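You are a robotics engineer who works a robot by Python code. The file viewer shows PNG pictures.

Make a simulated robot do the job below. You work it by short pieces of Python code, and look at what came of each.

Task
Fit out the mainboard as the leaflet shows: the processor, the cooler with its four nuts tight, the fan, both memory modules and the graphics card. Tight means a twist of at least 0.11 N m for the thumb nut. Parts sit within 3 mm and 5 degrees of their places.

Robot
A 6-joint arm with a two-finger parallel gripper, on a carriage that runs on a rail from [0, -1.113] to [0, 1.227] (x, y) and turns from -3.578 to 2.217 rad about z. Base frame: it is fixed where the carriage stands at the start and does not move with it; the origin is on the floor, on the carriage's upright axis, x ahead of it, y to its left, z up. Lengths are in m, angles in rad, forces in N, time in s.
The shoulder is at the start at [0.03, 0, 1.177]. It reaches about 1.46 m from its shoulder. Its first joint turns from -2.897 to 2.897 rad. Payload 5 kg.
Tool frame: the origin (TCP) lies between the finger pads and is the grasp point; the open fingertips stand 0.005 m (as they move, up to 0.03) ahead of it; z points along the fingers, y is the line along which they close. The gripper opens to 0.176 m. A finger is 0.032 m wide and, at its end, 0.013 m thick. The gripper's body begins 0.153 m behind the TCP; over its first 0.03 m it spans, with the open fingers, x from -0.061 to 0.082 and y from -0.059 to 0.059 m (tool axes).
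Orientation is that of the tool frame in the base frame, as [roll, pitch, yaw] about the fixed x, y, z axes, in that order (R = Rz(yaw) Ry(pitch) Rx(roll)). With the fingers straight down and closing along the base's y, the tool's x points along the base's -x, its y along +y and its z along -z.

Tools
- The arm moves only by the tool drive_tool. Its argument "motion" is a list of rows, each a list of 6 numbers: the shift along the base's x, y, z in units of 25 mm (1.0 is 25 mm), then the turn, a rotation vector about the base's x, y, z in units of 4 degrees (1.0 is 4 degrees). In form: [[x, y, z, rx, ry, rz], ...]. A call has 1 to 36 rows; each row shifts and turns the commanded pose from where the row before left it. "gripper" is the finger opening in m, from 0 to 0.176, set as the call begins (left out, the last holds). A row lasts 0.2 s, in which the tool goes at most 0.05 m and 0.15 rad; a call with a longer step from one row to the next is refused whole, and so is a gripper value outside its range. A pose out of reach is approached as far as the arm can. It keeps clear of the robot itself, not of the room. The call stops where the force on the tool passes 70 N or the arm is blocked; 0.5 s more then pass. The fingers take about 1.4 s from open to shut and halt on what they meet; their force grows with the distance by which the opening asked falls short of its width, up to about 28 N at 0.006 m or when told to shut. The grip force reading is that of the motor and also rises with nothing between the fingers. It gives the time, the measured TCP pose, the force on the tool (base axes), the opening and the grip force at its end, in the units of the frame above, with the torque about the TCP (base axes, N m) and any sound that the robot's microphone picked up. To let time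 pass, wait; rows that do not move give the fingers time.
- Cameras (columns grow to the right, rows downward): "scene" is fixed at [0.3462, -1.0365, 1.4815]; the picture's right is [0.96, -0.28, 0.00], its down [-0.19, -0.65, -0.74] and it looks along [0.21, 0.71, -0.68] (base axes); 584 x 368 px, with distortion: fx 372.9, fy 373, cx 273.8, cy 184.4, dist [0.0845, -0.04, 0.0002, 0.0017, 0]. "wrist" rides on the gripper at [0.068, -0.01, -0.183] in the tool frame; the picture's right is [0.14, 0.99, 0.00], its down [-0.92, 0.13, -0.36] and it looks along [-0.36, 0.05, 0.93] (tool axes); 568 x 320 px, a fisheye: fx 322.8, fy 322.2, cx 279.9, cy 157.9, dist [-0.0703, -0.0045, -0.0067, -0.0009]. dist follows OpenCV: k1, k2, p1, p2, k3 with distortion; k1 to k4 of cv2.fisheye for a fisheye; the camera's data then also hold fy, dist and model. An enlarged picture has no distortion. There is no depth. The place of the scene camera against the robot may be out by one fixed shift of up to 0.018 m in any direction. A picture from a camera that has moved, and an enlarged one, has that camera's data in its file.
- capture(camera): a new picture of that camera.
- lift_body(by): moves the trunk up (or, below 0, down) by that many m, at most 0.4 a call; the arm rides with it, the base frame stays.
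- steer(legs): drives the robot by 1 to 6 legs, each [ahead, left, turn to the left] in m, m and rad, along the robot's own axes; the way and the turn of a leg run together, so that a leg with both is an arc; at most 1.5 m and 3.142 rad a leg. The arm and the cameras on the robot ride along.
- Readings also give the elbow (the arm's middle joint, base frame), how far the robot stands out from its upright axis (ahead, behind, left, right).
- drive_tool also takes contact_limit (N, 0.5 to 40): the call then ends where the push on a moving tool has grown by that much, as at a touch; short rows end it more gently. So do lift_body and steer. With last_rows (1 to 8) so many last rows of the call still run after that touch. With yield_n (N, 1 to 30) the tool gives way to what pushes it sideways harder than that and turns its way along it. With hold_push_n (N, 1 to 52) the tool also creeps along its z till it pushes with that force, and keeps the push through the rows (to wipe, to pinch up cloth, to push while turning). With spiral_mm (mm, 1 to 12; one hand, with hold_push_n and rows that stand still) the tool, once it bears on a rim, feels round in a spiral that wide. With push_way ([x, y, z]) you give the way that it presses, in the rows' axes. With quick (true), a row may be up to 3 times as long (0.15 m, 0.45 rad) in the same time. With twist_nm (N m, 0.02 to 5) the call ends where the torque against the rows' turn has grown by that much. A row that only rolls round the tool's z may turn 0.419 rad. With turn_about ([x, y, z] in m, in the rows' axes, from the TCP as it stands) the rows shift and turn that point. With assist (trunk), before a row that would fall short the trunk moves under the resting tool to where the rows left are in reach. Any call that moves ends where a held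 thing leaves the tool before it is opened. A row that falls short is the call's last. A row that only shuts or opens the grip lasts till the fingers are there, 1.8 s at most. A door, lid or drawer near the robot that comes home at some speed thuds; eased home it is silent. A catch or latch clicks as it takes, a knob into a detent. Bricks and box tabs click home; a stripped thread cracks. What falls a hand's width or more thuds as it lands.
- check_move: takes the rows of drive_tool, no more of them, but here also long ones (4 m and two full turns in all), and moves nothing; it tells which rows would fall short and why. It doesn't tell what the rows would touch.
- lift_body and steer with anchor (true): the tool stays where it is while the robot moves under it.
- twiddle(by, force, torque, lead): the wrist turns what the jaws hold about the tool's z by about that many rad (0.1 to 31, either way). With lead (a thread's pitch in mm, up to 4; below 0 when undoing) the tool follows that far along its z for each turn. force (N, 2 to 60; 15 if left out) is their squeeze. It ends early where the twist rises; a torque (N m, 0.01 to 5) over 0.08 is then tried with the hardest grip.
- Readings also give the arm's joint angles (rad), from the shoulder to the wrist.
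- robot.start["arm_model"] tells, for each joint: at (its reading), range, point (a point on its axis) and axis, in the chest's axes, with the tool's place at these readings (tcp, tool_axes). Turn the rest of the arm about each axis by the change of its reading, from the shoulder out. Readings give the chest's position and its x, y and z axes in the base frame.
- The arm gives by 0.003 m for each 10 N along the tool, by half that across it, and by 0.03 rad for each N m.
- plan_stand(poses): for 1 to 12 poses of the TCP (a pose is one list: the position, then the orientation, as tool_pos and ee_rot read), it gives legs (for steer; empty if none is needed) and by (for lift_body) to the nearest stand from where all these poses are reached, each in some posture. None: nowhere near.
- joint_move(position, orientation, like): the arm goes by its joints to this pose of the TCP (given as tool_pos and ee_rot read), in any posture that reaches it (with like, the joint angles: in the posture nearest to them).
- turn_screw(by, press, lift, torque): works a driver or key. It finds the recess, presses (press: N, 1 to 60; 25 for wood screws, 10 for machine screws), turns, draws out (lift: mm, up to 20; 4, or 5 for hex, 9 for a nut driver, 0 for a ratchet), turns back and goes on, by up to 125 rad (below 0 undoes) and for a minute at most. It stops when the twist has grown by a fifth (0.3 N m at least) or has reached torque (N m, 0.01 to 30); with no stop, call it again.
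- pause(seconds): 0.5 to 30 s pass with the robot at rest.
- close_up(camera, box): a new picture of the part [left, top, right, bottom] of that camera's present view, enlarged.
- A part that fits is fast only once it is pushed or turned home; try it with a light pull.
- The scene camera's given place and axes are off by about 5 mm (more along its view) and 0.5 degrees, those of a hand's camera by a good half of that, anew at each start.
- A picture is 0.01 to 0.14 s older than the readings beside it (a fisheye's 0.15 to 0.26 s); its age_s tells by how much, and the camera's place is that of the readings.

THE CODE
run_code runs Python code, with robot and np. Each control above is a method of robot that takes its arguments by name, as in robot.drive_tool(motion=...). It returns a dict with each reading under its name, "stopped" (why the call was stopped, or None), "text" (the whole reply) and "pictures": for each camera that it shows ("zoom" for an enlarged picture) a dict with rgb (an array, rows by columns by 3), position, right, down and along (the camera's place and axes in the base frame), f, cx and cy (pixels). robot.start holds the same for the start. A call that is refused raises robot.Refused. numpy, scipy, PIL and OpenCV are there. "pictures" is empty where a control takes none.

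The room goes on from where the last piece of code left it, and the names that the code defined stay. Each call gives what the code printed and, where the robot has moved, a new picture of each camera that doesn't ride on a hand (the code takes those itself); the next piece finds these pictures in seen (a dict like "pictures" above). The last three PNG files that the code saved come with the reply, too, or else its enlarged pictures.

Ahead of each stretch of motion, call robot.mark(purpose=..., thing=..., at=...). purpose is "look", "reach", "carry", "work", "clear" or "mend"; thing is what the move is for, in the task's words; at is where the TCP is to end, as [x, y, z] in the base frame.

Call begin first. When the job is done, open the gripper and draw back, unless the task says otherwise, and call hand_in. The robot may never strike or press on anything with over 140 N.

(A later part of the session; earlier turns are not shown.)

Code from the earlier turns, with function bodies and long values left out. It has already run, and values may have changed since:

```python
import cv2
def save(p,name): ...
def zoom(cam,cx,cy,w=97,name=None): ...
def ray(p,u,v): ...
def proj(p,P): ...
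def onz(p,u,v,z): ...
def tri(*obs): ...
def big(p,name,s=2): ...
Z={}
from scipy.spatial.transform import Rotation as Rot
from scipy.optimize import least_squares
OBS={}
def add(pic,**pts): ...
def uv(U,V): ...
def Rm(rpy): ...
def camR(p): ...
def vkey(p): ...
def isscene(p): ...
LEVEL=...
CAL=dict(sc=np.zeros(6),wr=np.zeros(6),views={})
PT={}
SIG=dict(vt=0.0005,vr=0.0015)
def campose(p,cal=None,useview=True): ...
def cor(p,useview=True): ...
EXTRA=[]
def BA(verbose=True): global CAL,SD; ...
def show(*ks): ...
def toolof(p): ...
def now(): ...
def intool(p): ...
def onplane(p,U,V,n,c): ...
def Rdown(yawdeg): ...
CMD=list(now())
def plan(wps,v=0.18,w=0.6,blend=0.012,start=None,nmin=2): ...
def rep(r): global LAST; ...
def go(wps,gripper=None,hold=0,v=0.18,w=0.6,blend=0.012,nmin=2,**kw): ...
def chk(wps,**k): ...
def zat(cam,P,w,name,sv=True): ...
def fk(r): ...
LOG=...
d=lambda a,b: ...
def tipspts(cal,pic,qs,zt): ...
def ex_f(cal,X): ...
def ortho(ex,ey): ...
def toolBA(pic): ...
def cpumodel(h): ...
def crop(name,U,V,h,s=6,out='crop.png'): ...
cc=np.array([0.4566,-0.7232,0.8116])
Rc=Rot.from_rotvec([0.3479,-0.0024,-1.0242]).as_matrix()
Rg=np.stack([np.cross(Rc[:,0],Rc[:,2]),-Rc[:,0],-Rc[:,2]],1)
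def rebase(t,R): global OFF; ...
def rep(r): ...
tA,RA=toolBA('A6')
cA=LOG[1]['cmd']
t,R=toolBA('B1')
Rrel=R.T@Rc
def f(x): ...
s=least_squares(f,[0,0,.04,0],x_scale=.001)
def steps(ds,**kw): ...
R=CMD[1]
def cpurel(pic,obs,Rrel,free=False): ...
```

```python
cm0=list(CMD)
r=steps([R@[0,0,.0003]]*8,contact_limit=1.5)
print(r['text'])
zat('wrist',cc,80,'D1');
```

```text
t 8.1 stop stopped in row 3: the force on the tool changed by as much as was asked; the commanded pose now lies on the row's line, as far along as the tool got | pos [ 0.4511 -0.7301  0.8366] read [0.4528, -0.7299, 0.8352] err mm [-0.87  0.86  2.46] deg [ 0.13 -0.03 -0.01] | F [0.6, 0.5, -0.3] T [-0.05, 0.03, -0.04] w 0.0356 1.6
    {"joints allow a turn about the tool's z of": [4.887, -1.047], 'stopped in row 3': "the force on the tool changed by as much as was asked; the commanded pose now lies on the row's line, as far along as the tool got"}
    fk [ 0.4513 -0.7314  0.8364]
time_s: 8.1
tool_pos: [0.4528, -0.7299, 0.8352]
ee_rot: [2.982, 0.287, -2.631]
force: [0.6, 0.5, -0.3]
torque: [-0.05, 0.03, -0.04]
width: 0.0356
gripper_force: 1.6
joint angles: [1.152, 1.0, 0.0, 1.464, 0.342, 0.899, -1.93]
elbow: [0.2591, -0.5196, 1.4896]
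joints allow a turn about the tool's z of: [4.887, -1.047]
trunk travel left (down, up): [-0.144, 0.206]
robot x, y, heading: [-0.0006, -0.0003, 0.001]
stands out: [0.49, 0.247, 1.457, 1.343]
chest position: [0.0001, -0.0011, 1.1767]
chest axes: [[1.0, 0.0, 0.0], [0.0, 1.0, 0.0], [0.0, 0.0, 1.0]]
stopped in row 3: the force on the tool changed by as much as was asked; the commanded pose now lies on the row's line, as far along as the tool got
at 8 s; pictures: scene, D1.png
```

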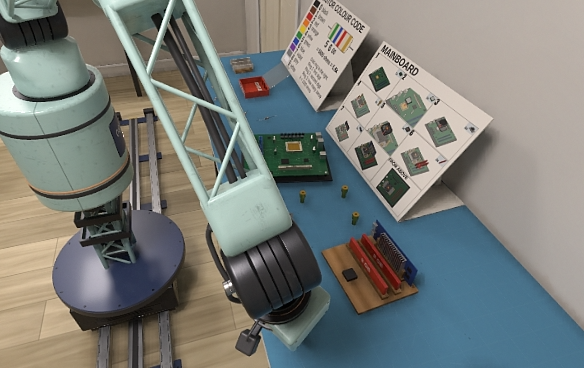

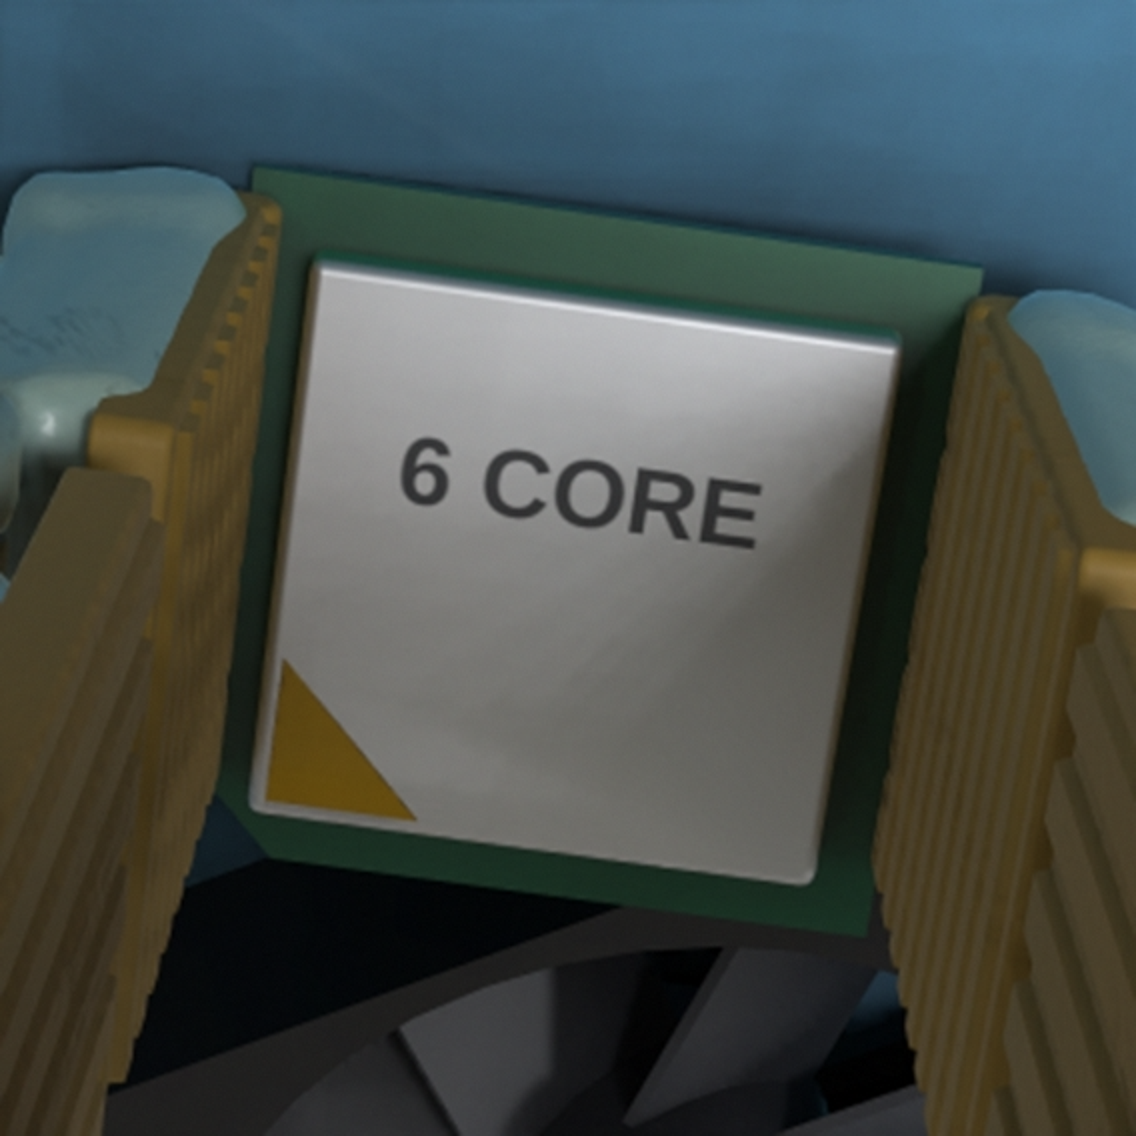

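```python
CMD[:]=[cm0[0]+R@[0,0,.0004],cm0[1]]
r=steps([R@[0,0,-.0002],np.zeros(3),np.zeros(3)],gripper=0.0272)
zat('wrist',cc,80,'E1');
```

```text
t 9.1 stop None | pos [ 0.4507 -0.7306  0.8369] read [0.4524, -0.7305, 0.8355] err mm [-0.85  0.92  0.65] deg [ 0.   -0.02 -0.01] | F [-0.7, -0.3, 1.4] T [-0.03, 0.0, -0.02] w 0.0329 26.2
    {'mean force': [0.29, -0.71, 1.04], "joints allow a turn about the tool's z of": [4.887, -1.047]}
    fk [ 0.4512 -0.7328  0.8378]
at 9 s; pictures: scene, E1.png
```

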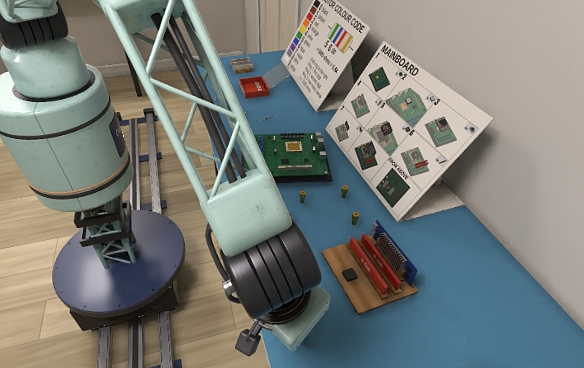

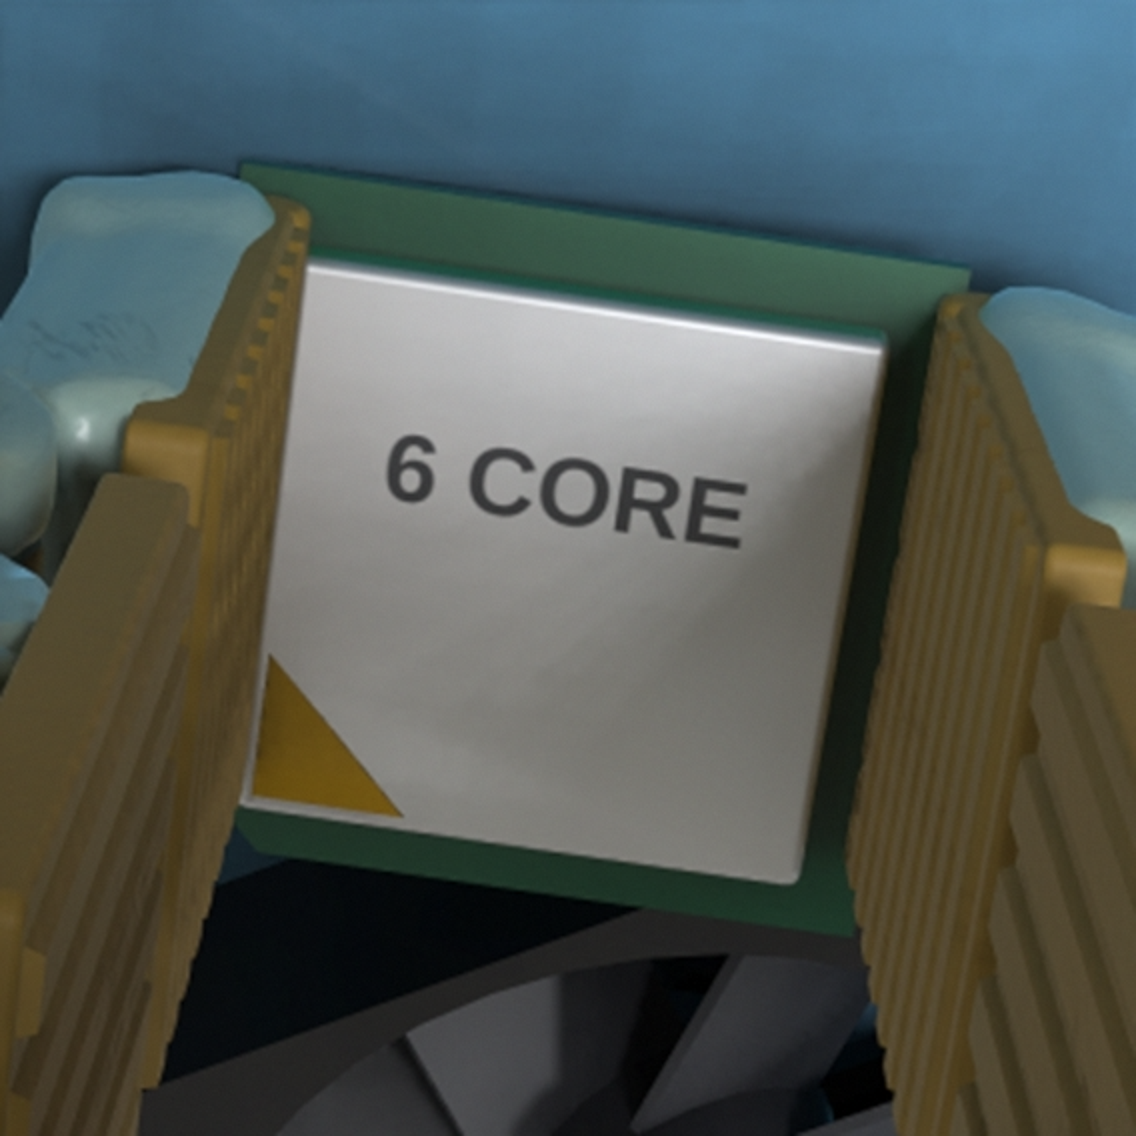

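```python
robot.mark(purpose='mend',thing='processor',at=[float(a) for a in CMD[0]+R@[0,-.0011,-.0007]])
r=steps([np.zeros(3),np.zeros(3),R@[0,0,-.0007],R@[0,-.0011,0],np.zeros(3)],gripper=0.0340)
zat('wrist',cc,80,'F1');
```

```text
t 10.3 stop None | pos [ 0.45   -0.7326  0.8369] read [0.452, -0.7324, 0.8366] err mm [-2.03  0.1   0.16] deg [-0.07  0.05  0.02] | F [-0.5, 1.0, 0.3] T [0.01, 0.03, 0.03] w 0.0334 0.0
    {"joints allow a turn about the tool's z of": [4.887, -1.047]}
    fk [ 0.4508 -0.7321  0.8365]
at 11 s; pictures: scene, F1.png
```

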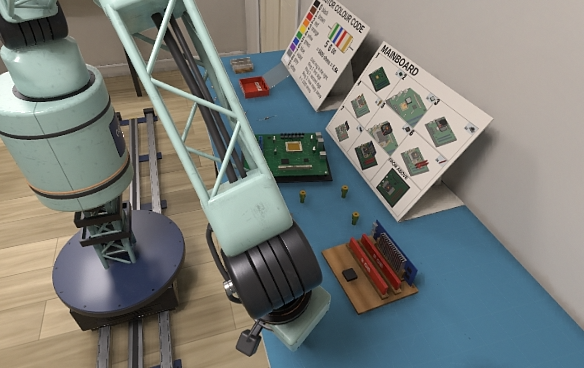

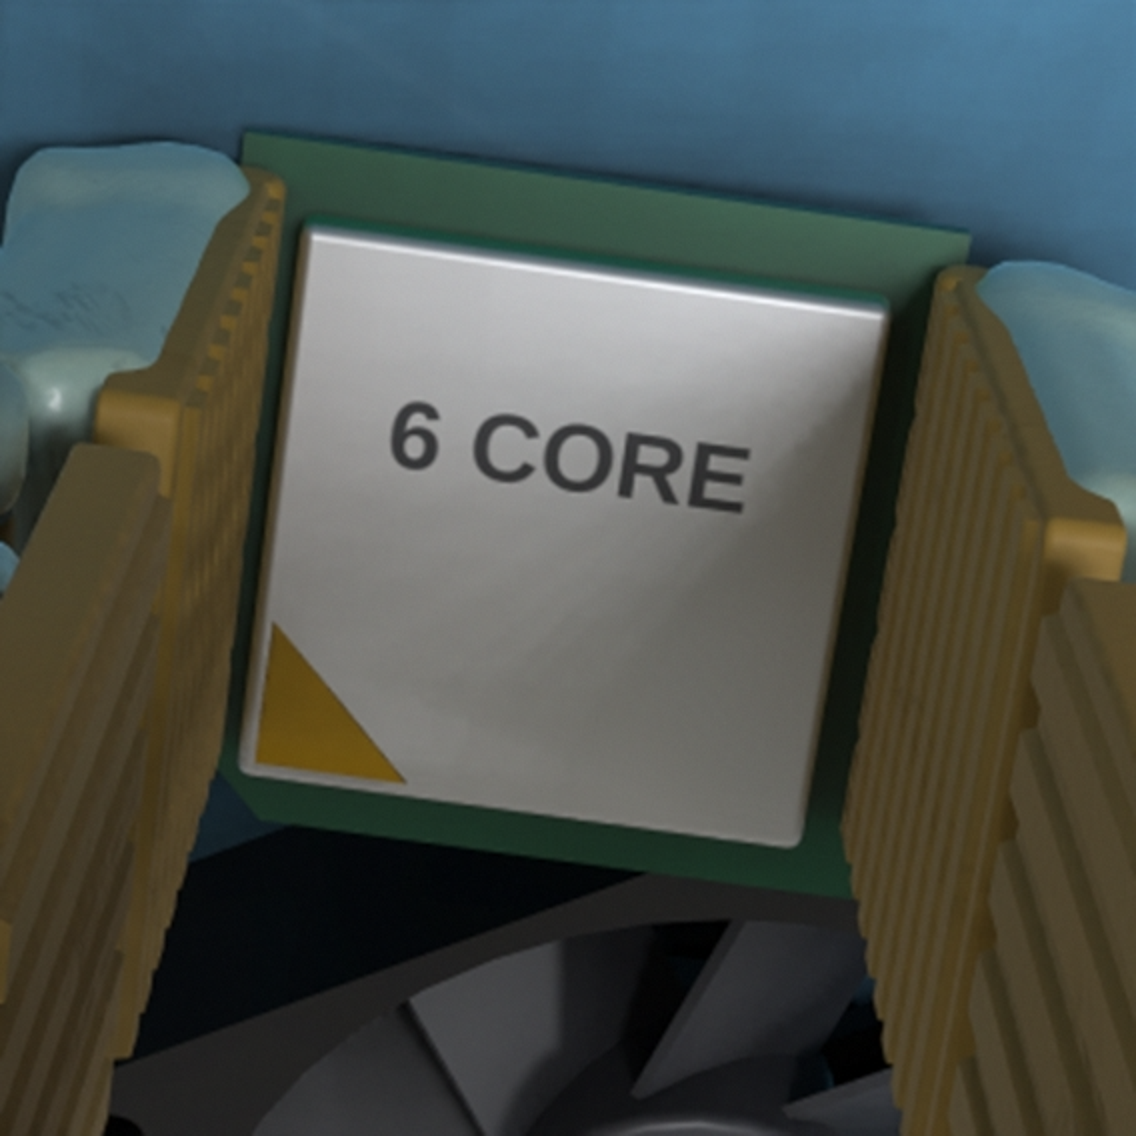

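```python
cpurel('F1',dict(u3=(244,131),u2=(971,234),tr1=(273,621),tr2=(256,762),tr3=(407,783)),Rrel)
robot.mark(purpose='reach',thing='processor',at=[float(a) for a in CMD[0]])
r=steps([R@[0,-.0003,0],np.zeros(3)],gripper=0.0265)
zat('wrist',cc,80,'G1');
```

```text
[-0.0005 -0.0006  0.0282  0.0033 -0.      0.    ] [ 0.1 -0.2  0.2  0.4 -0.1 -0.4 -0.2  0.3  0.  -0.1 -0.   0. ]
t 11.6 stop None | pos [ 0.4507 -0.7322  0.8364] read [0.4533, -0.7337, 0.8375] err mm [-1.54  0.73 -0.32] deg [0.   0.14 0.09] | F [0.3, -0.1, 0.5] T [0.02, 0.01, 0.06] w 0.0305 15.3
    {"joints allow a turn about the tool's z of": [4.887, -1.047]}
    fk [ 0.4522 -0.7348  0.8384]
at 12 s; pictures: scene, G1.png
```

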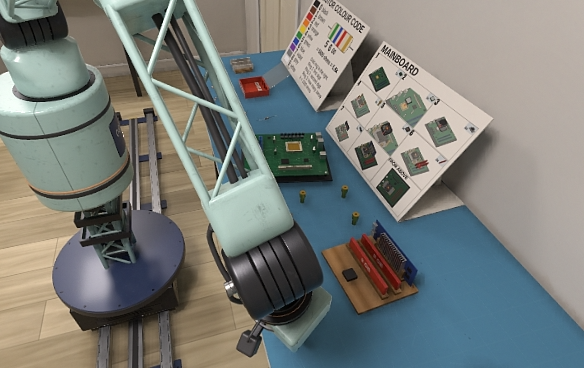

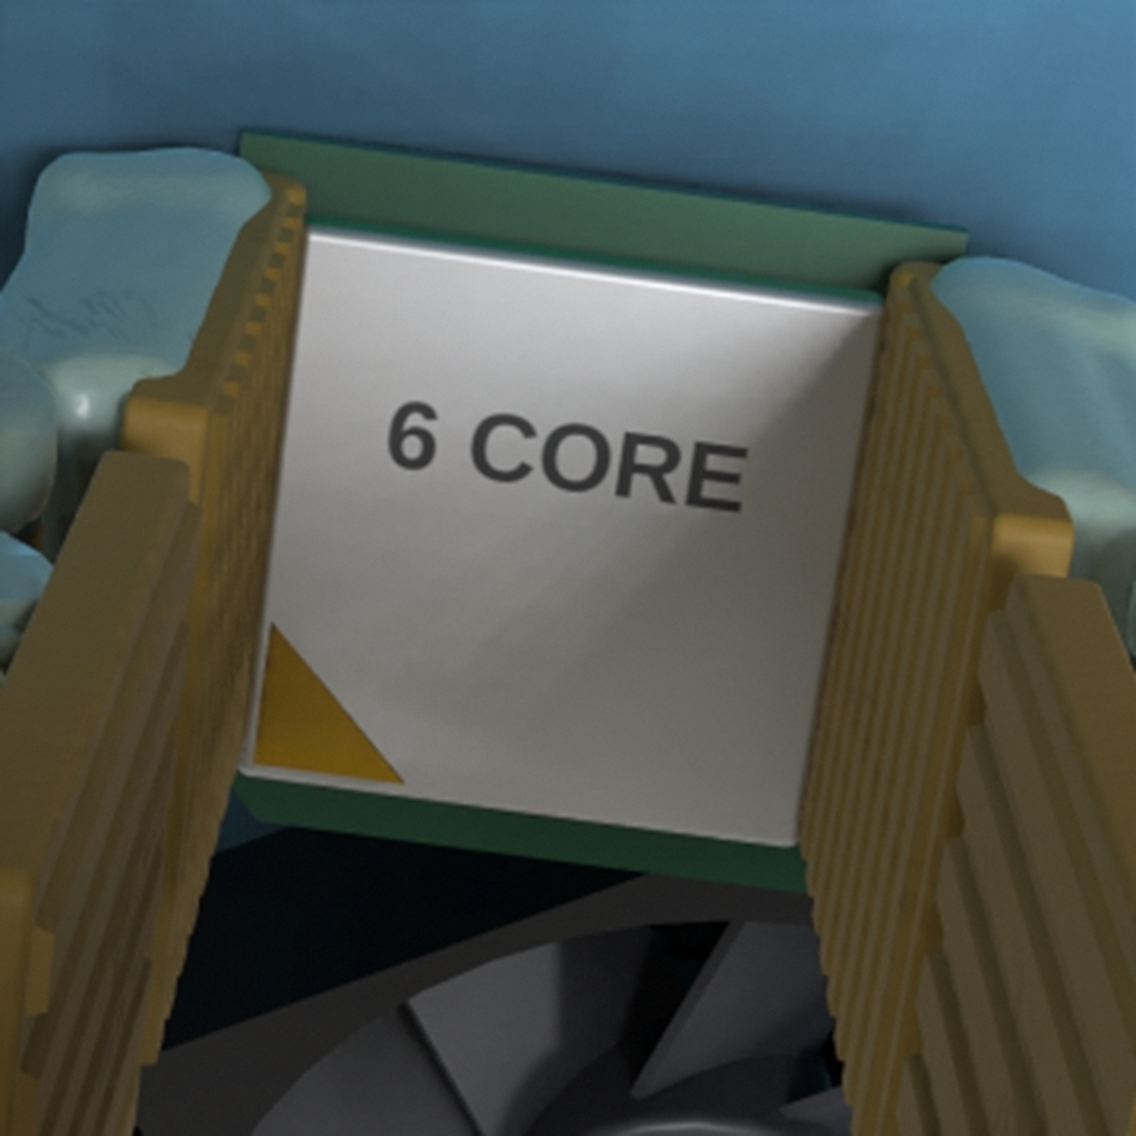

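```python
BA(False); show('k1','k2','k3','k4','s1')
sock=np.mean([PT['k%d'%i] for i in (1,2,3,4)],0)
e=PT['g2']-PT['g1']+PT['g3']-PT['g4']+PT['scr1']-PT['scr2']; byaw=np.degrees(np.arctan2(e[1],e[0])); print(sock,byaw)
robot.mark(purpose='carry',thing='processor',at=[float(sock[0]),float(sock[1]),float(sock[2]+0.028)])
p0=CMD[0].copy()
r=go([(p0+[-.002,-.004,.04],None),([p0[0]+.015,p0[1]+.05,.925],Rot.from_rotvec([-.08,.04,.05]).as_matrix()@CMD[1]),([sock[0],sock[1],.925],Rdown(90+byaw))],v=0.18,hold=1)
Z['H']=robot.capture(camera='wrist')['pictures']['wrist']; big(Z['H'],'H.png')
Z['H1']=zoom('wrist',276,135,105); big(Z['H1'],'H1.png')
zat('scene',sock+[0,0,.03],97,'Hs');
```

```text
rms 0.30780241068764097 
sc [-0.0149 -0.0149  0.009  -0.0037 -0.0036  0.0083] [0.0018 0.0018 0.003  0.0017 0.0018 0.0026] 
wr [ 0.0023  0.0018 -0.0004 -0.0049 -0.0026 -0.0003] [0.0008 0.0004 0.0018 0.0016 0.0018 0.0026]
k1 [ 0.6071 -0.2337  0.8287] [0.0015 0.002  0.0017]
k2 [ 0.652  -0.2445  0.8287] [0.0016 0.002  0.0017]
k3 [ 0.6624 -0.2004  0.8287] [0.0017 0.0021 0.0017]
k4 [ 0.6176 -0.1902  0.8287] [0.0016 0.0021 0.0017]
s1 [ 0.4362 -0.486   0.8007] [0.0009 0.001  0.0015]
[ 0.6348 -0.2172  0.8287] -13.00442465202912
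t 12.9 stop stopped in row 5: the held thing left the tool; the commanded pose is now the measured one | pos [ 0.4669 -0.6828  0.918 ] read [0.467, -0.6824, 0.9177] err mm [-167.91 -465.62   -6.96] deg [ 13.72  -2.09 -42.95] | F [0.7, 0.1, 0.2] T [-0.15, 0.12, 0.02] w 0.0262 0.1
    {"joints allow a turn about the tool's z of": [4.887, -1.047], 'stopped in row 5': 'the held thing left the tool; the commanded pose is now the measured one'}
    fk [ 0.4681 -0.6818  0.9185]
at 13 s; pictures: scene, H.png, H1.png, Hs.png
```

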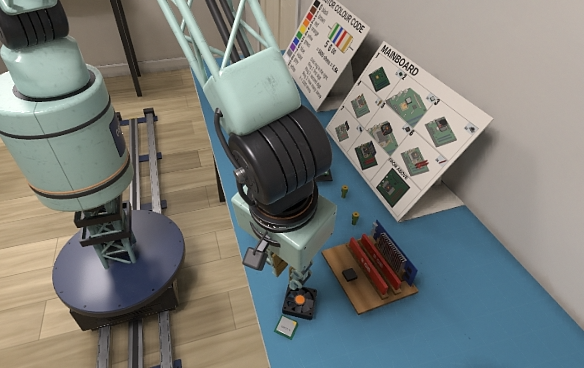

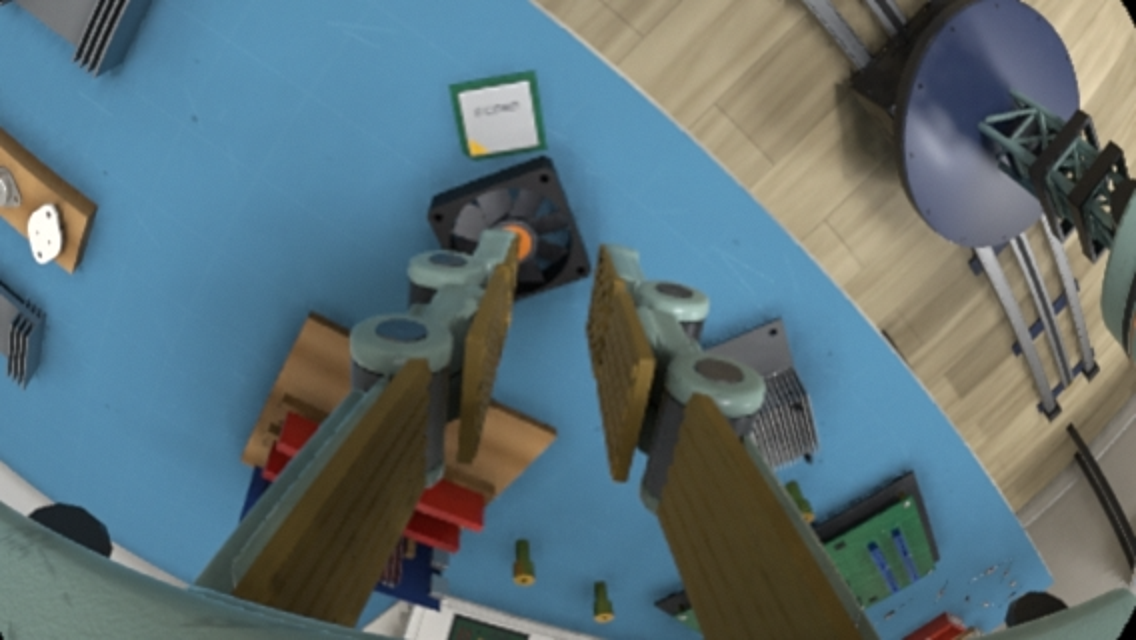

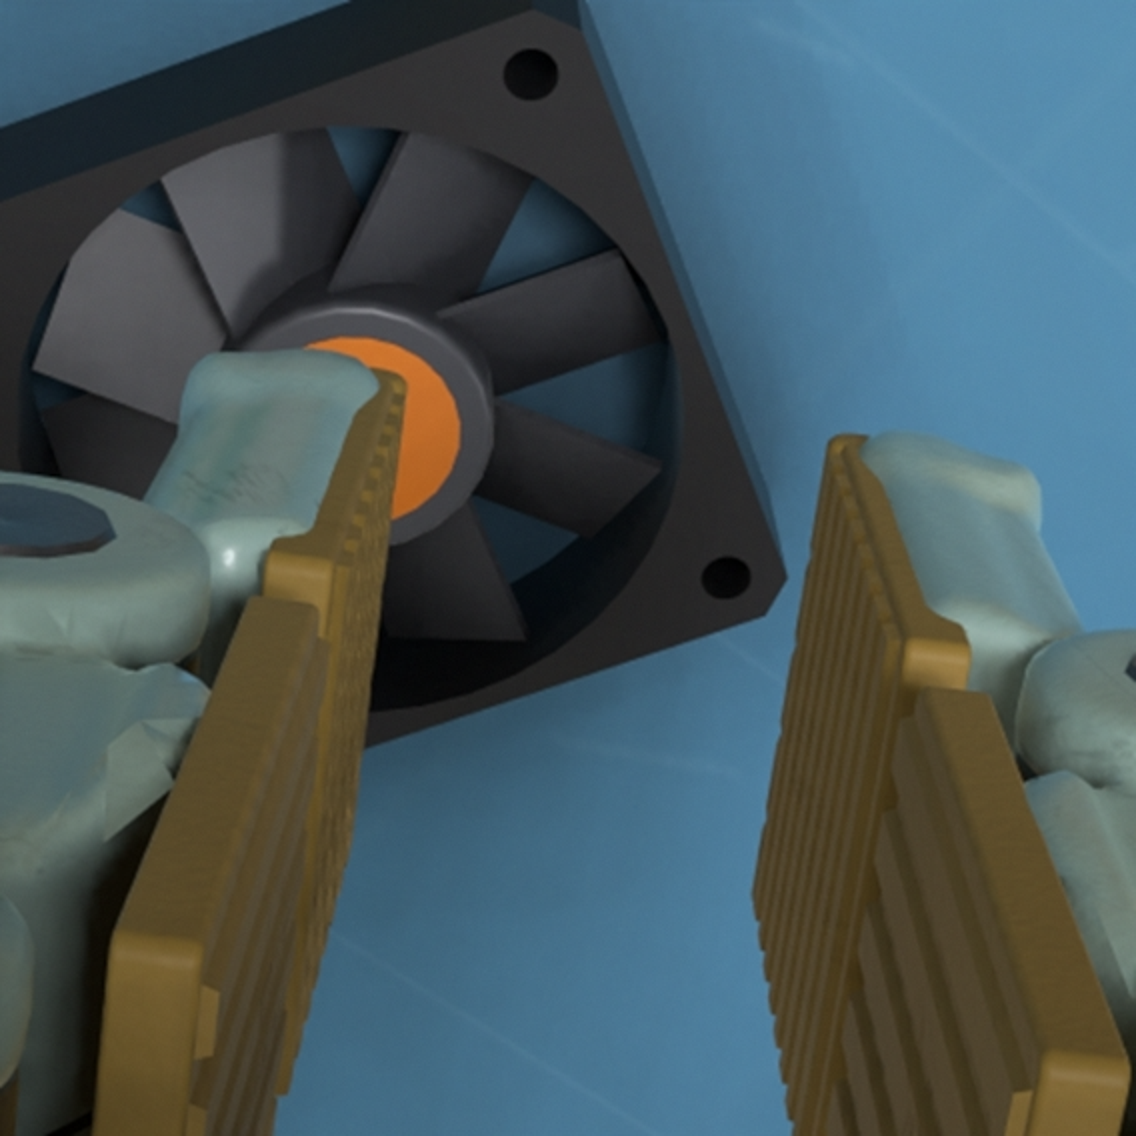

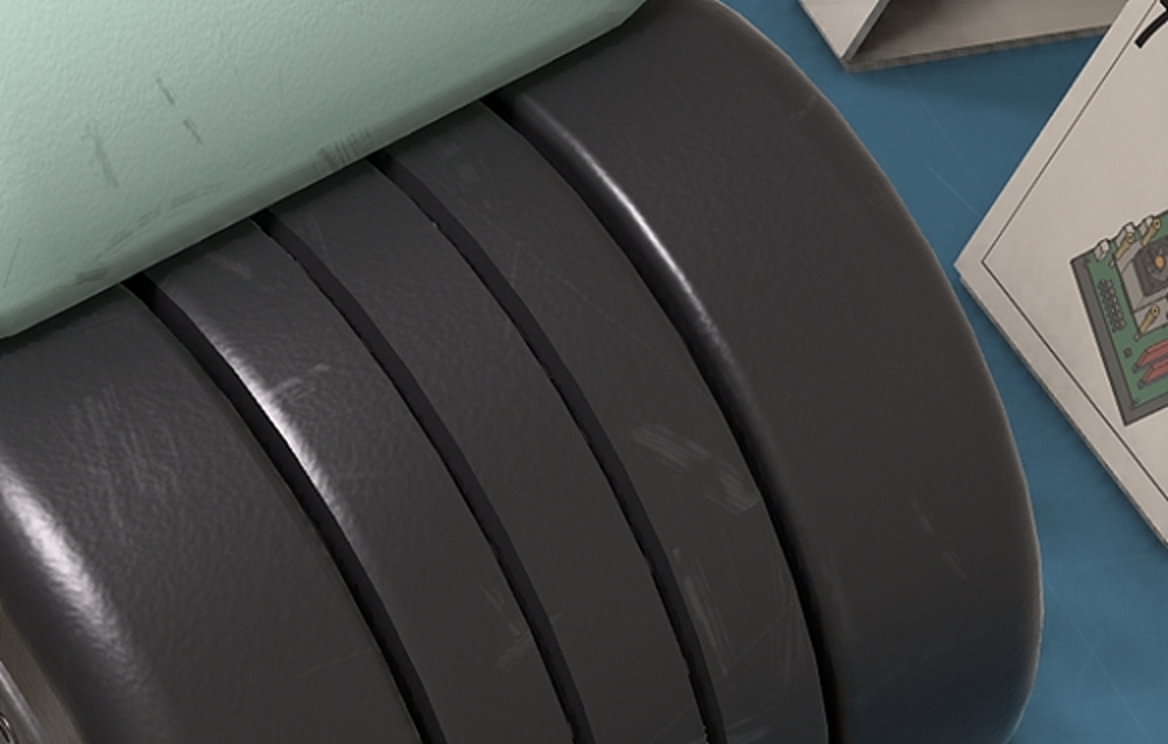

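```python
print(LAST['text'])
def gray(p): return cv2.cvtColor(np.asarray(p['rgb']).astype(np.uint8),cv2.COLOR_RGB2GRAY).astype(np.float32)
def track(a,b,U,V,h=14):
    A,B=Z[a],Z[b]; u,v=uv(U,V); s=B['f']/A['f']
    u2,v2=(u-A['cx'])*s+B['cx'],(v-A['cy'])*s+B['cy']
    T=cv2.getRectSubPix(gray(A),(2*h+1,2*h+1),(u,v)); m=32
    I=cv2.getRectSubPix(gray(B),(2*(h+m)+1,2*(h+m)+1),(u2,v2))
    c=cv2.matchTemplate(I,T,cv2.TM_CCOEFF_NORMED); _,mx,_,(x,y)=cv2.minMaxLoc(c)
    W=np.array([[1,0,x],[0,1,y]],np.float32)
    try: mx,W=cv2.findTransformECC(T,I,W,cv2.MOTION_TRANSLATION,(3,50,1e-5),None,1)
    except Exception: pass
    return np.round((W[:,2]-m)/B['f']*220,2),round(mx,2)
feat=dict(Ltip=(240,215),Lroot=(140,420),Rtip=(1000,325),Rroot=(1090,545),txt6=(432,470),txtE=(742,512),tri=(292,670),u3=(275,160),u2=(975,262),fanblade=(413,1033),fan2=(735,958))
for k,q in feat.items(): print(k,[ (b,)+track('C1',b,*q) for b in ['B1','D1','E1','F1','G1']])
Z['H2']=zoom('wrist',252,72,90); big(Z['H2'],'H2.png')
Z['Hs']=zoom('scene',292,305,97); big(Z['Hs'],'Hs.png')
Z['Hs2']=zoom('scene',296,280,50); big(Z['Hs2'],'Hs2.png')
```

```text
time_s: 12.9
tool_pos: [0.467, -0.6824, 0.9177]
ee_rot: [3.038, 0.213, -2.562]
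force: [0.7, 0.1, 0.2]
torque: [-0.15, 0.12, 0.02]
width: 0.0262
gripper_force: 0.1
joint angles: [1.082, 0.841, 0.0, 1.611, 0.274, 0.833, -1.873]
elbow: [0.2699, -0.4554, 1.5749]
joints allow a turn about the tool's z of: [4.887, -1.047]
trunk travel left (down, up): [-0.144, 0.206]
robot x, y, heading: [-0.0006, -0.0002, 0.001]
stands out: [0.515, 0.247, 1.457, 1.343]
chest position: [0.0002, -0.0009, 1.1767]
chest axes: [[1.0, 0.0001, -0.0002], [-0.0001, 1.0, -0.0001], [0.0002, 0.0001, 1.0]]
stopped in row 5: the held thing left the tool; the commanded pose is now the measured one
Ltip [('B1', array([0.13, 0.02], dtype=float32), 0.96), ('D1', array([-0.28, -0.04], dtype=float32), 1.0), ('E1', array([1.24, 0.22], dtype=float32), 0.99), ('F1', array([0.61, 0.13], dtype=float32), 0.99), ('G1', array([2.41, 0.43], dtype=float32), 0.99)]
Lroot [('B1', array([0.15, 0.02], dtype=float32), 1.0), ('D1', array([-0.31, -0.05], dtype=float32), 1.0), ('E1', array([1.5 , 0.23], dtype=float32), 1.0), ('F1', array([0.74, 0.11], dtype=float32), 1.0), ('G1', array([2.87, 0.46], dtype=float32), 1.0)]
Rtip [('B1', array([-0.13, -0.01], dtype=float32), 0.99), ('D1', array([0.27, 0.03], dtype=float32), 0.99), ('E1', array([-1.22, -0.12], dtype=float32), 0.99), ('F1', array([-0.69, -0.06], dtype=float32), 0.99), ('G1', array([-2.39, -0.23], dtype=float32), 0.98)]
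Rroot [('B1', array([-0.13, -0.01], dtype=float32), 1.0), ('D1', array([0.31, 0.04], dtype=float32), 1.0), ('E1', array([-1.47, -0.18], dtype=float32), 1.0), ('F1', array([-0.8, -0.1], dtype=float32), 1.0), ('G1', array([-2.82, -0.31], dtype=float32), 1.0)]
txt6 [('B1', array([ 2.02, -3.66], dtype=float32), 0.96), ('D1', array([-0.29,  0.09], dtype=float32), 1.0), ('E1', array([-1.05, -0.05], dtype=float32), 1.0), ('F1', array([-0.15, -0.34], dtype=float32), 1.0), ('G1', array([ 0.42, -0.35], dtype=float32), 1.0)]
txtE [('B1', array([ 1.04, -2.41], dtype=float32), 0.62), ('D1', array([-0.26,  0.11], dtype=float32), 1.0), ('E1', array([-1.03,  0.09], dtype=float32), 1.0), ('F1', array([-0.18, -0.32], dtype=float32), 1.0), ('G1', array([ 0.37, -0.36], dtype=float32), 0.99)]
tri [('B1', array([ 2.34, -4.14], dtype=float32), 0.97), ('D1', array([-0.3 ,  0.14], dtype=float32), 1.0), ('E1', array([-1.01, -0.14], dtype=float32), 0.91), ('F1', array([-0.14, -0.36], dtype=float32), 1.0), ('G1', array([ 0.48, -0.34], dtype=float32), 0.92)]
u3 [('B1', array([ 2.53, -2.82], dtype=float32), 0.92), ('D1', array([-0.3 ,  0.05], dtype=float32), 0.99), ('E1', array([0.65, 0.07], dtype=float32), 0.83), ('F1', array([-0.08, -0.32], dtype=float32), 0.98), ('G1', array([ 0.46, -0.33], dtype=float32), 0.96)]
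u2 [('B1', array([-3.28,  0.47], dtype=float32), 0.75), ('D1', array([-0.19,  0.09], dtype=float32), 0.98), ('E1', array([-0.91,  0.1 ], dtype=float32), 0.98), ('F1', array([-0.21, -0.27], dtype=float32), 0.98), ('G1', array([-0.03, -0.46], dtype=float32), 0.61)]
fanblade [('B1', array([-3.03,  2.96], dtype=float32), 0.72), ('D1', array([-0.65, -0.4 ], dtype=float32), 1.0), ('E1', array([-0.3 , -0.06], dtype=float32), 1.0), ('F1', array([ 0.52, -0.43], dtype=float32), 1.0), ('G1', array([ 1.17, -0.37], dtype=float32), 1.0)]
fan2 [('B1', array([-1.44, -1.05], dtype=float32), 0.71), ('D1', array([-0.58, -0.42], dtype=float32), 1.0), ('E1', array([-0.28, -0.04], dtype=float32), 1.0), ('F1', array([ 0.52, -0.41], dtype=float32), 1.0), ('G1', array([ 1.14, -0.36], dtype=float32), 1.0)]
at 13 s; pictures: H2.png, Hs.png, Hs2.png
```

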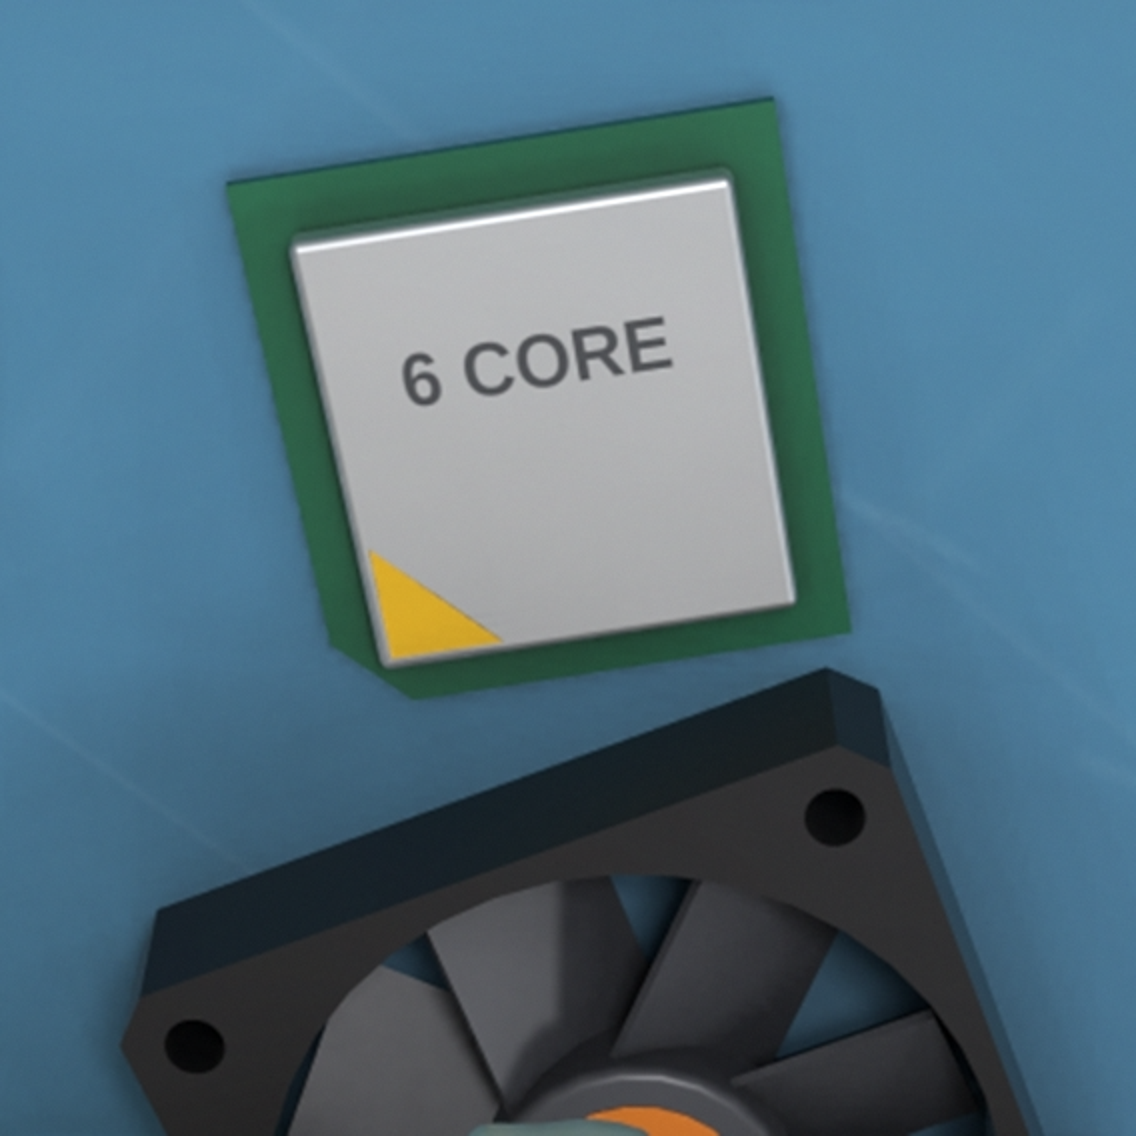

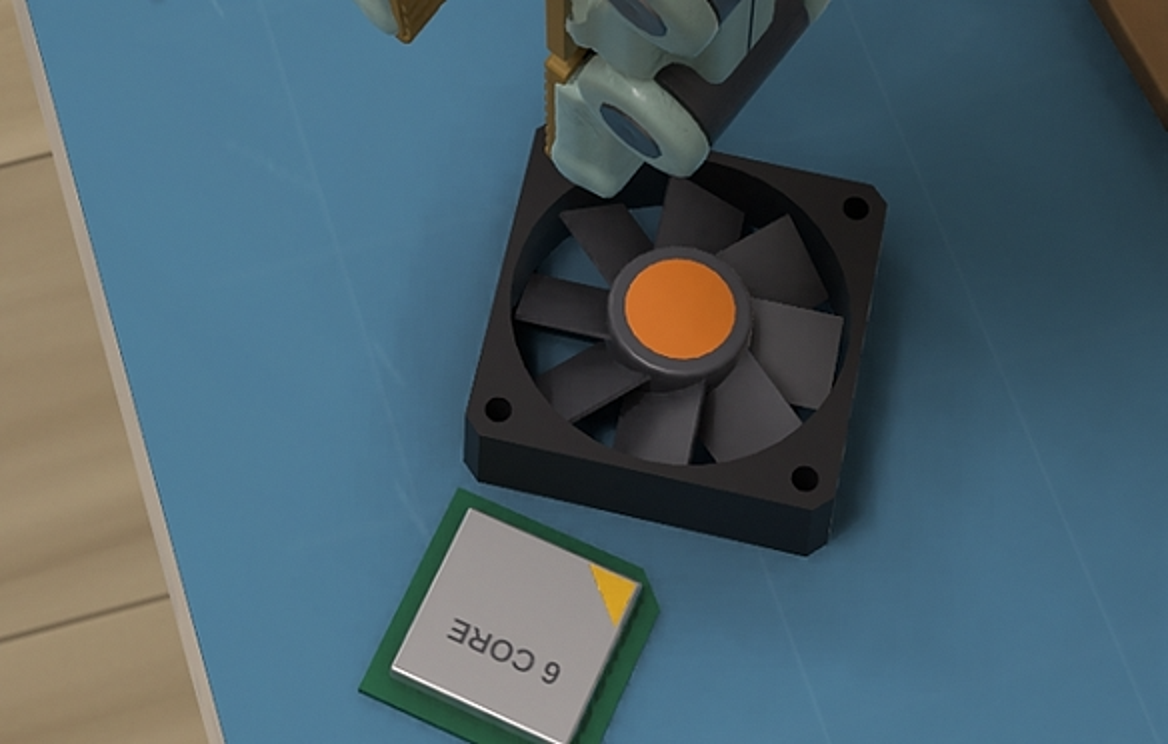

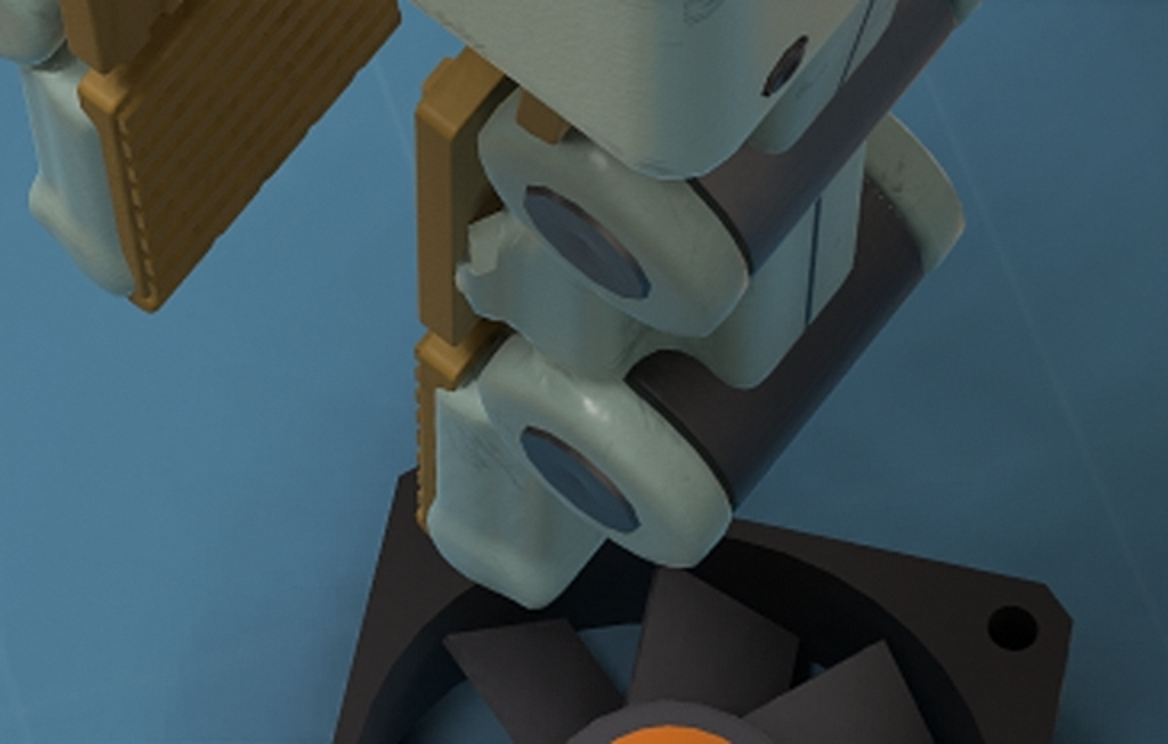

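```python
add('H2',U3=(226,183),U2=(774,98),U1=(851,632),T1=(369,549),T2=(392,659),T3=(503,641),F1=(835,817),F4=(195,1046))
add('H1',F1=(530,74),F2=(726,577))
add('Hs',U1=(459,488),U2=(358,690),T1=(590,565),T2=(637,585),T3=(618,627),F1=(498,410),F4=(805,478),F3=(856,208))
LEVEL+= [['U1','U2','U3'],['T1','T2','T3'],['F1','F2','F3','F4']]
LEVEL[4]+=['F1','F2','F3','F4']
BA(); show('U1','U2','U3','T1','F1','f1','F3','f3','F4','f4','s1'); print(d('U1','U2'),d('U2','U3'))
cc=(PT['U1']+PT['U3'])/2; Rc=ortho(PT['U3']-PT['U2'],PT['U1']-PT['U2']); cy=np.degrees(np.arctan2(Rc[1,1],Rc[0,1])); print(cc,cy)
t,R=toolBA('H1')
for a,b in [((830,440),(152,314)),((407,376),(417,525))]:
    X,e=tri((cor('H1'),*uv(*a)),(cor('Hs2'),*uv(*b))); print('tip corner in tool',R.T@(X-t),e)
```

```text
rms 2.4783488681386534 
sc [-0.0138 -0.0129  0.0105 -0.0036 -0.0038  0.0106] [0.0018 0.0018 0.003  0.0017 0.0018 0.0026] 
wr [ 0.0025  0.0016 -0.0008 -0.0053 -0.0025 -0.0021] [0.0007 0.0004 0.0018 0.0016 0.0018 0.0026]
view [ 0.3145 -0.5242  1.2354] [ 0.0005  0.0023  0.0008 -0.0004 -0.0005 -0.    ]
view [ 0.3561 -0.8426  1.0697] [ 0.0002  0.0027 -0.0003  0.001   0.0004  0.0005]
view [ 0.3685 -0.8276  0.9992] [ 0.001   0.0029  0.0031  0.0003  0.0002 -0.0004]
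view [ 0.3695 -0.8217  0.9895] [ 0.0007  0.0017  0.0008 -0.0002 -0.0004  0.0009]
view [ 0.3954 -0.7649  1.0806] [-0.0022 -0.0095 -0.0046 -0.0008  0.0004 -0.0006]
  outlier Hs T1 [27.8 62.2]
  outlier Hs T3 [-26.7 -62.8]
U1 [ 0.4512 -0.6984  0.8045] [0.0008 0.0009 0.0018]
U2 [ 0.4268 -0.727   0.8046] [0.0008 0.0009 0.0018]
U3 [ 0.4556 -0.7514  0.8046] [0.0009 0.0009 0.0018]
T1 [ 0.4686 -0.7288  0.8063] [0.0009 0.0009 0.0018]
F1 [ 0.4593 -0.6936  0.817 ] [0.0008 0.0008 0.0015]
f1 [ 0.4596 -0.6942  0.817 ] [0.0008 0.0008 0.0015]
F3 [ 0.5278 -0.6749  0.817 ] [0.0009 0.0009 0.0015]
f3 [ 0.5279 -0.675   0.817 ] [0.0008 0.0008 0.0015]
F4 [ 0.5033 -0.7177  0.817 ] [0.0008 0.0008 0.0015]
f4 [ 0.5032 -0.7187  0.817 ] [0.0008 0.0008 0.0015]
s1 [ 0.4362 -0.4838  0.8023] [0.0009 0.001  0.0015]
37.61 37.73
[ 0.4534 -0.7249  0.8046] 49.636498608357975
tip corner in tool [ 0.0257  0.0074 -0.033 ] [0.0058, 0.0058]
tip corner in tool [ 0.0205 -0.0125 -0.0121] [0.0058, 0.0058]
at 13 s; pictures: none, as the robot has not moved
```

```python
import inspect
add('Hs',T3=(590,565),T1=(618,627))
VS={vkey(Z['H1']):(0.02,0.02),vkey(Z['A1']):(0.002,0.003),vkey(Z['w1']):(0.0006,0.0007)}
SIG.update(vt=0.0008,vr=0.001)
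def BA(verbose=True):
    global CAL,SD
    multi=[k for k,o in OBS.items() if len({vkey(Z[p]) for p in o})>1]
    names=list(multi)
    for k in multi:
        if k not in PT: PT[k]=tri(*[(cor(p),*uv(*q)) for p,q in OBS[k].items()])[0]
    for g in LEVEL:
        m=[k for k in g if k in multi]
        for k in g:
            if m and k in OBS and k not in names:
                p,q=next(iter(OBS[k].items())); PT[k]=onz(cor(p),*uv(*q),np.mean([PT[j][2] for j in m])); names.append(k)
    idx={k:i for i,k in enumerate(names)}
    pics=sorted({p for k in names for p in OBS[k]})
    views=sorted({vkey(Z[p]) for p in pics if not isscene(Z[p])})
    rp={};nm={}
    for p in pics: rp.setdefault(vkey(Z[p]),Z[p]); nm.setdefault(vkey(Z[p]),p)
    data={p:(np.array([idx[k] for k in names if p in OBS[k]]),np.array([uv(*OBS[k][p]) for k in names if p in OBS[k]]),vkey(Z[p])) for p in pics}
    groups=[np.array([idx[k] for k in g if k in idx]) for g in LEVEL]; groups=[g for g in groups if len(g)>1]
    nv=len(views); nc=12+6*nv
    x0=np.r_[CAL['sc'],CAL['wr'],np.concatenate([CAL['views'].get(v,np.zeros(6)) for v in views]),np.concatenate([PT[k] for k in names])]
    sig=np.r_[[.011]*3,[.009]*3,[.003]*3,[.005]*3,np.concatenate([np.repeat(VS.get(v,(SIG['vt'],SIG['vr'])),3) for v in views])]
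    mu=np.r_[np.zeros(12),np.concatenate([VM.get(v,np.zeros(6)) for v in views])]
    cache={}
    def unp(x): return dict(sc=x[:6],wr=x[6:12],views={v:x[12+6*i:18+6*i] for i,v in enumerate(views)}),x[nc:].reshape(-1,3)
    def res(x,det=False):
        cal,X=unp(x); out=[]; D={}
        key=x[:nc].tobytes()
        if cache.get('k')!=key: cache['k']=key; cache['p']={v:campose(p,cal) for v,p in rp.items()}
        for p,(ii,q,v) in data.items():
            R,t=cache['p'][v]; c=(X[ii]-t)@R; P=Z[p]
            e=np.stack([P['f']*c[:,0]/c[:,2]+P['cx'],P['f']*c[:,1]/c[:,2]+P['cy']],1)-q
            D[p]=e; e=e.ravel()/0.5
            out.append(np.sign(e)*np.sqrt(2*4*(np.sqrt(1+e*e/4)-1)))
        if det: return D
        for g in groups: out.append((X[g,2]-X[g,2].mean())/0.0001)
        for f in EXTRA: out.append(np.atleast_1d(f(cal,lambda k:X[idx[k]])))
        out.append((x[:nc]-mu)/sig)
        return np.concatenate(out)
    s=least_squares(res,x0,x_scale=0.001,max_nfev=15)
    old=CAL['views']; CAL,X=unp(s.x); CAL['views']={**old,**CAL['views']}
    sd=np.sqrt(np.diag(np.linalg.inv(s.jac.T@s.jac)))
    SD={k:sd[nc+3*i:nc+3*i+3] for k,i in idx.items()}
    for k,i in idx.items(): PT[k]=X[i].copy()
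    D=res(s.x,True)
    print('rms',np.sqrt(np.mean(np.concatenate([e.ravel() for e in D.values()])**2)),'\nsc',CAL['sc'],sd[:6],'\nwr',CAL['wr'],sd[6:12])
    if verbose:
        for v in sorted(views,key=lambda v:nm[v]): print('view',nm[v],CAL['views'][v]-VM.get(v,0))
    for p,e in D.items():
        for i,ee in zip(data[p][0],e):
            if np.hypot(*ee)>1.5: print('  outlier',p,names[i],np.round(2*ee,1))
VM={}
BA(); show('U1','U2','U3','T1','F1','f1','F3','f3','F4','f4','s1'); print(d('U1','U2'),d('U2','U3'),d('f1','f2'),d('f2','f3'))
cc=(PT['U1']+PT['U3'])/2; Rc=ortho(PT['U3']-PT['U2'],PT['U1']-PT['U2']); cy=np.degrees(np.arctan2(Rc[1,1],Rc[0,1])); print(cc,cy)
for L in LOG: print([np.round(1e3*(L[k][0]-L['cmd'][0]),1) for k in ('cam','read','fk')],[np.round(Rot.from_matrix(L[k][1]@L['cmd'][1].T).as_rotvec(degrees=True),2) for k in ('cam','read','fk')])
```

```text
rms 0.2916619833206215 
sc [-0.0138 -0.0153  0.0084 -0.0031 -0.0027  0.01  ] [0.0018 0.0015 0.0028 0.0014 0.0015 0.0025] 
wr [ 0.0021  0.002  -0.0005 -0.004  -0.0017 -0.0011] [0.0007 0.0004 0.0018 0.0015 0.0018 0.0024]
view A1 [-0.0005  0.0002 -0.0021  0.0035  0.001   0.0013]
view B1 [ 0.0002  0.0005  0.0016  0.0003  0.0003 -0.0007]
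view C1 [-0.0001 -0.0008 -0.0008 -0.0004 -0.0006  0.0012]
view H1 [-0.003  -0.0114 -0.008  -0.0022 -0.0077 -0.0178]
view w1 [ 0.      0.0002 -0.0003 -0.0001  0.     -0.0003]
U1 [ 0.4511 -0.7003  0.8015] [0.0008 0.0008 0.0016]
U2 [ 0.4263 -0.7285  0.8015] [0.0008 0.0008 0.0016]
U3 [ 0.4546 -0.7532  0.8015] [0.0008 0.0008 0.0016]
T1 [ 0.4678 -0.7313  0.8045] [0.0008 0.0008 0.0015]
F1 [ 0.4588 -0.6962  0.8155] [0.0008 0.0007 0.0013]
f1 [ 0.4589 -0.6966  0.8155] [0.0008 0.0007 0.0013]
F3 [ 0.527  -0.6774  0.8155] [0.0008 0.0008 0.0013]
f3 [ 0.527  -0.6775  0.8154] [0.0008 0.0007 0.0013]
F4 [ 0.5022 -0.7207  0.8155] [0.0008 0.0008 0.0013]
f4 [ 0.5024 -0.7211  0.8155] [0.0008 0.0008 0.0013]
s1 [ 0.4357 -0.4861  0.8007] [0.0008 0.0007 0.0013]
37.54 37.61 50.11 49.96
[ 0.4528 -0.7268  0.8015] 48.7156034652753
[array([0., 0., 0.]), array([0.4, 1.2, 0.7]), array([ 0.2,  0.1, -0. ])] [array([0., 0., 0.]), array([ 0.04, -0.01,  0.15]), array([0.03, 0.  , 0.  ])]
[array([0.6, 1.3, 2.1]), array([0. , 1.1, 0.1]), array([1. , 1. , 0.5])] [array([ 0.43, -0.01,  0.03]), array([ 0.36,  0.04, -0.04]), array([ 0.42,  0.03, -0.  ])]
[array([-0.4, -2. , -1.9]), array([-0.2, -2.7, -2.4]), array([ 0.3, -2.6, -1.1])] [array([-0.41,  0.04, -0.03]), array([-0.42, -0.1 , -0.16]), array([-0.43, -0.03, -0.07])]
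[array([-0.5,  1.4,  0.6]), array([ 1.1,  1.6, -0.9]), array([-0.8,  0.1, -0.2])] [array([ 0.12, -0.03, -0.02]), array([-0.  ,  0.  , -0.15]), array([ 0.01,  0.04, -0.03])]
[array([-0.9,  0.9,  2.5]), array([0.8, 1.1, 1. ]), array([-0.7, -0.5,  2.2])] [array([ 0.13, -0.03, -0.01]), array([ 0.05, -0.1 , -0.15]), array([ 0.04, -0.03, -0.12])]
[array([-0.9,  0.9,  0.7]), array([ 0.8,  1.1, -0.8]), array([-0.4, -1.2,  1.5])] [array([ 0.  , -0.02, -0.01]), array([-0.05, -0.02, -0.11]), array([-0.2 , -0.02, -0.05])]
[array([-2. ,  0.1,  0.2]), array([-0.1,  0.3, -0.2]), array([-1.3,  0.5, -0.3])] [array([-0.07,  0.05,  0.02]), array([-0.16,  0.18, -0.06]), array([-0.05,  0.07, -0.04])]
[array([-1.5,  0.7, -0.3]), array([ 1.1, -0.8,  0.8]), array([-0. , -1.8,  1.6])] [array([0.  , 0.14, 0.09]), array([-0.16,  0.18, -0.06]), array([-0.18, -0.02, -0.11])]
[array([-167.9, -465.6,   -7. ]), array([-167.8, -465.2,   -7.3]), array([-166.6, -464.6,   -6.5])] [array([ 13.72,  -2.09, -42.95]), array([ 13.7 ,  -2.18, -42.95]), array([ 13.7 ,  -2.21, -42.9 ])]
at 13 s; pictures: none, as the robot has not moved
```

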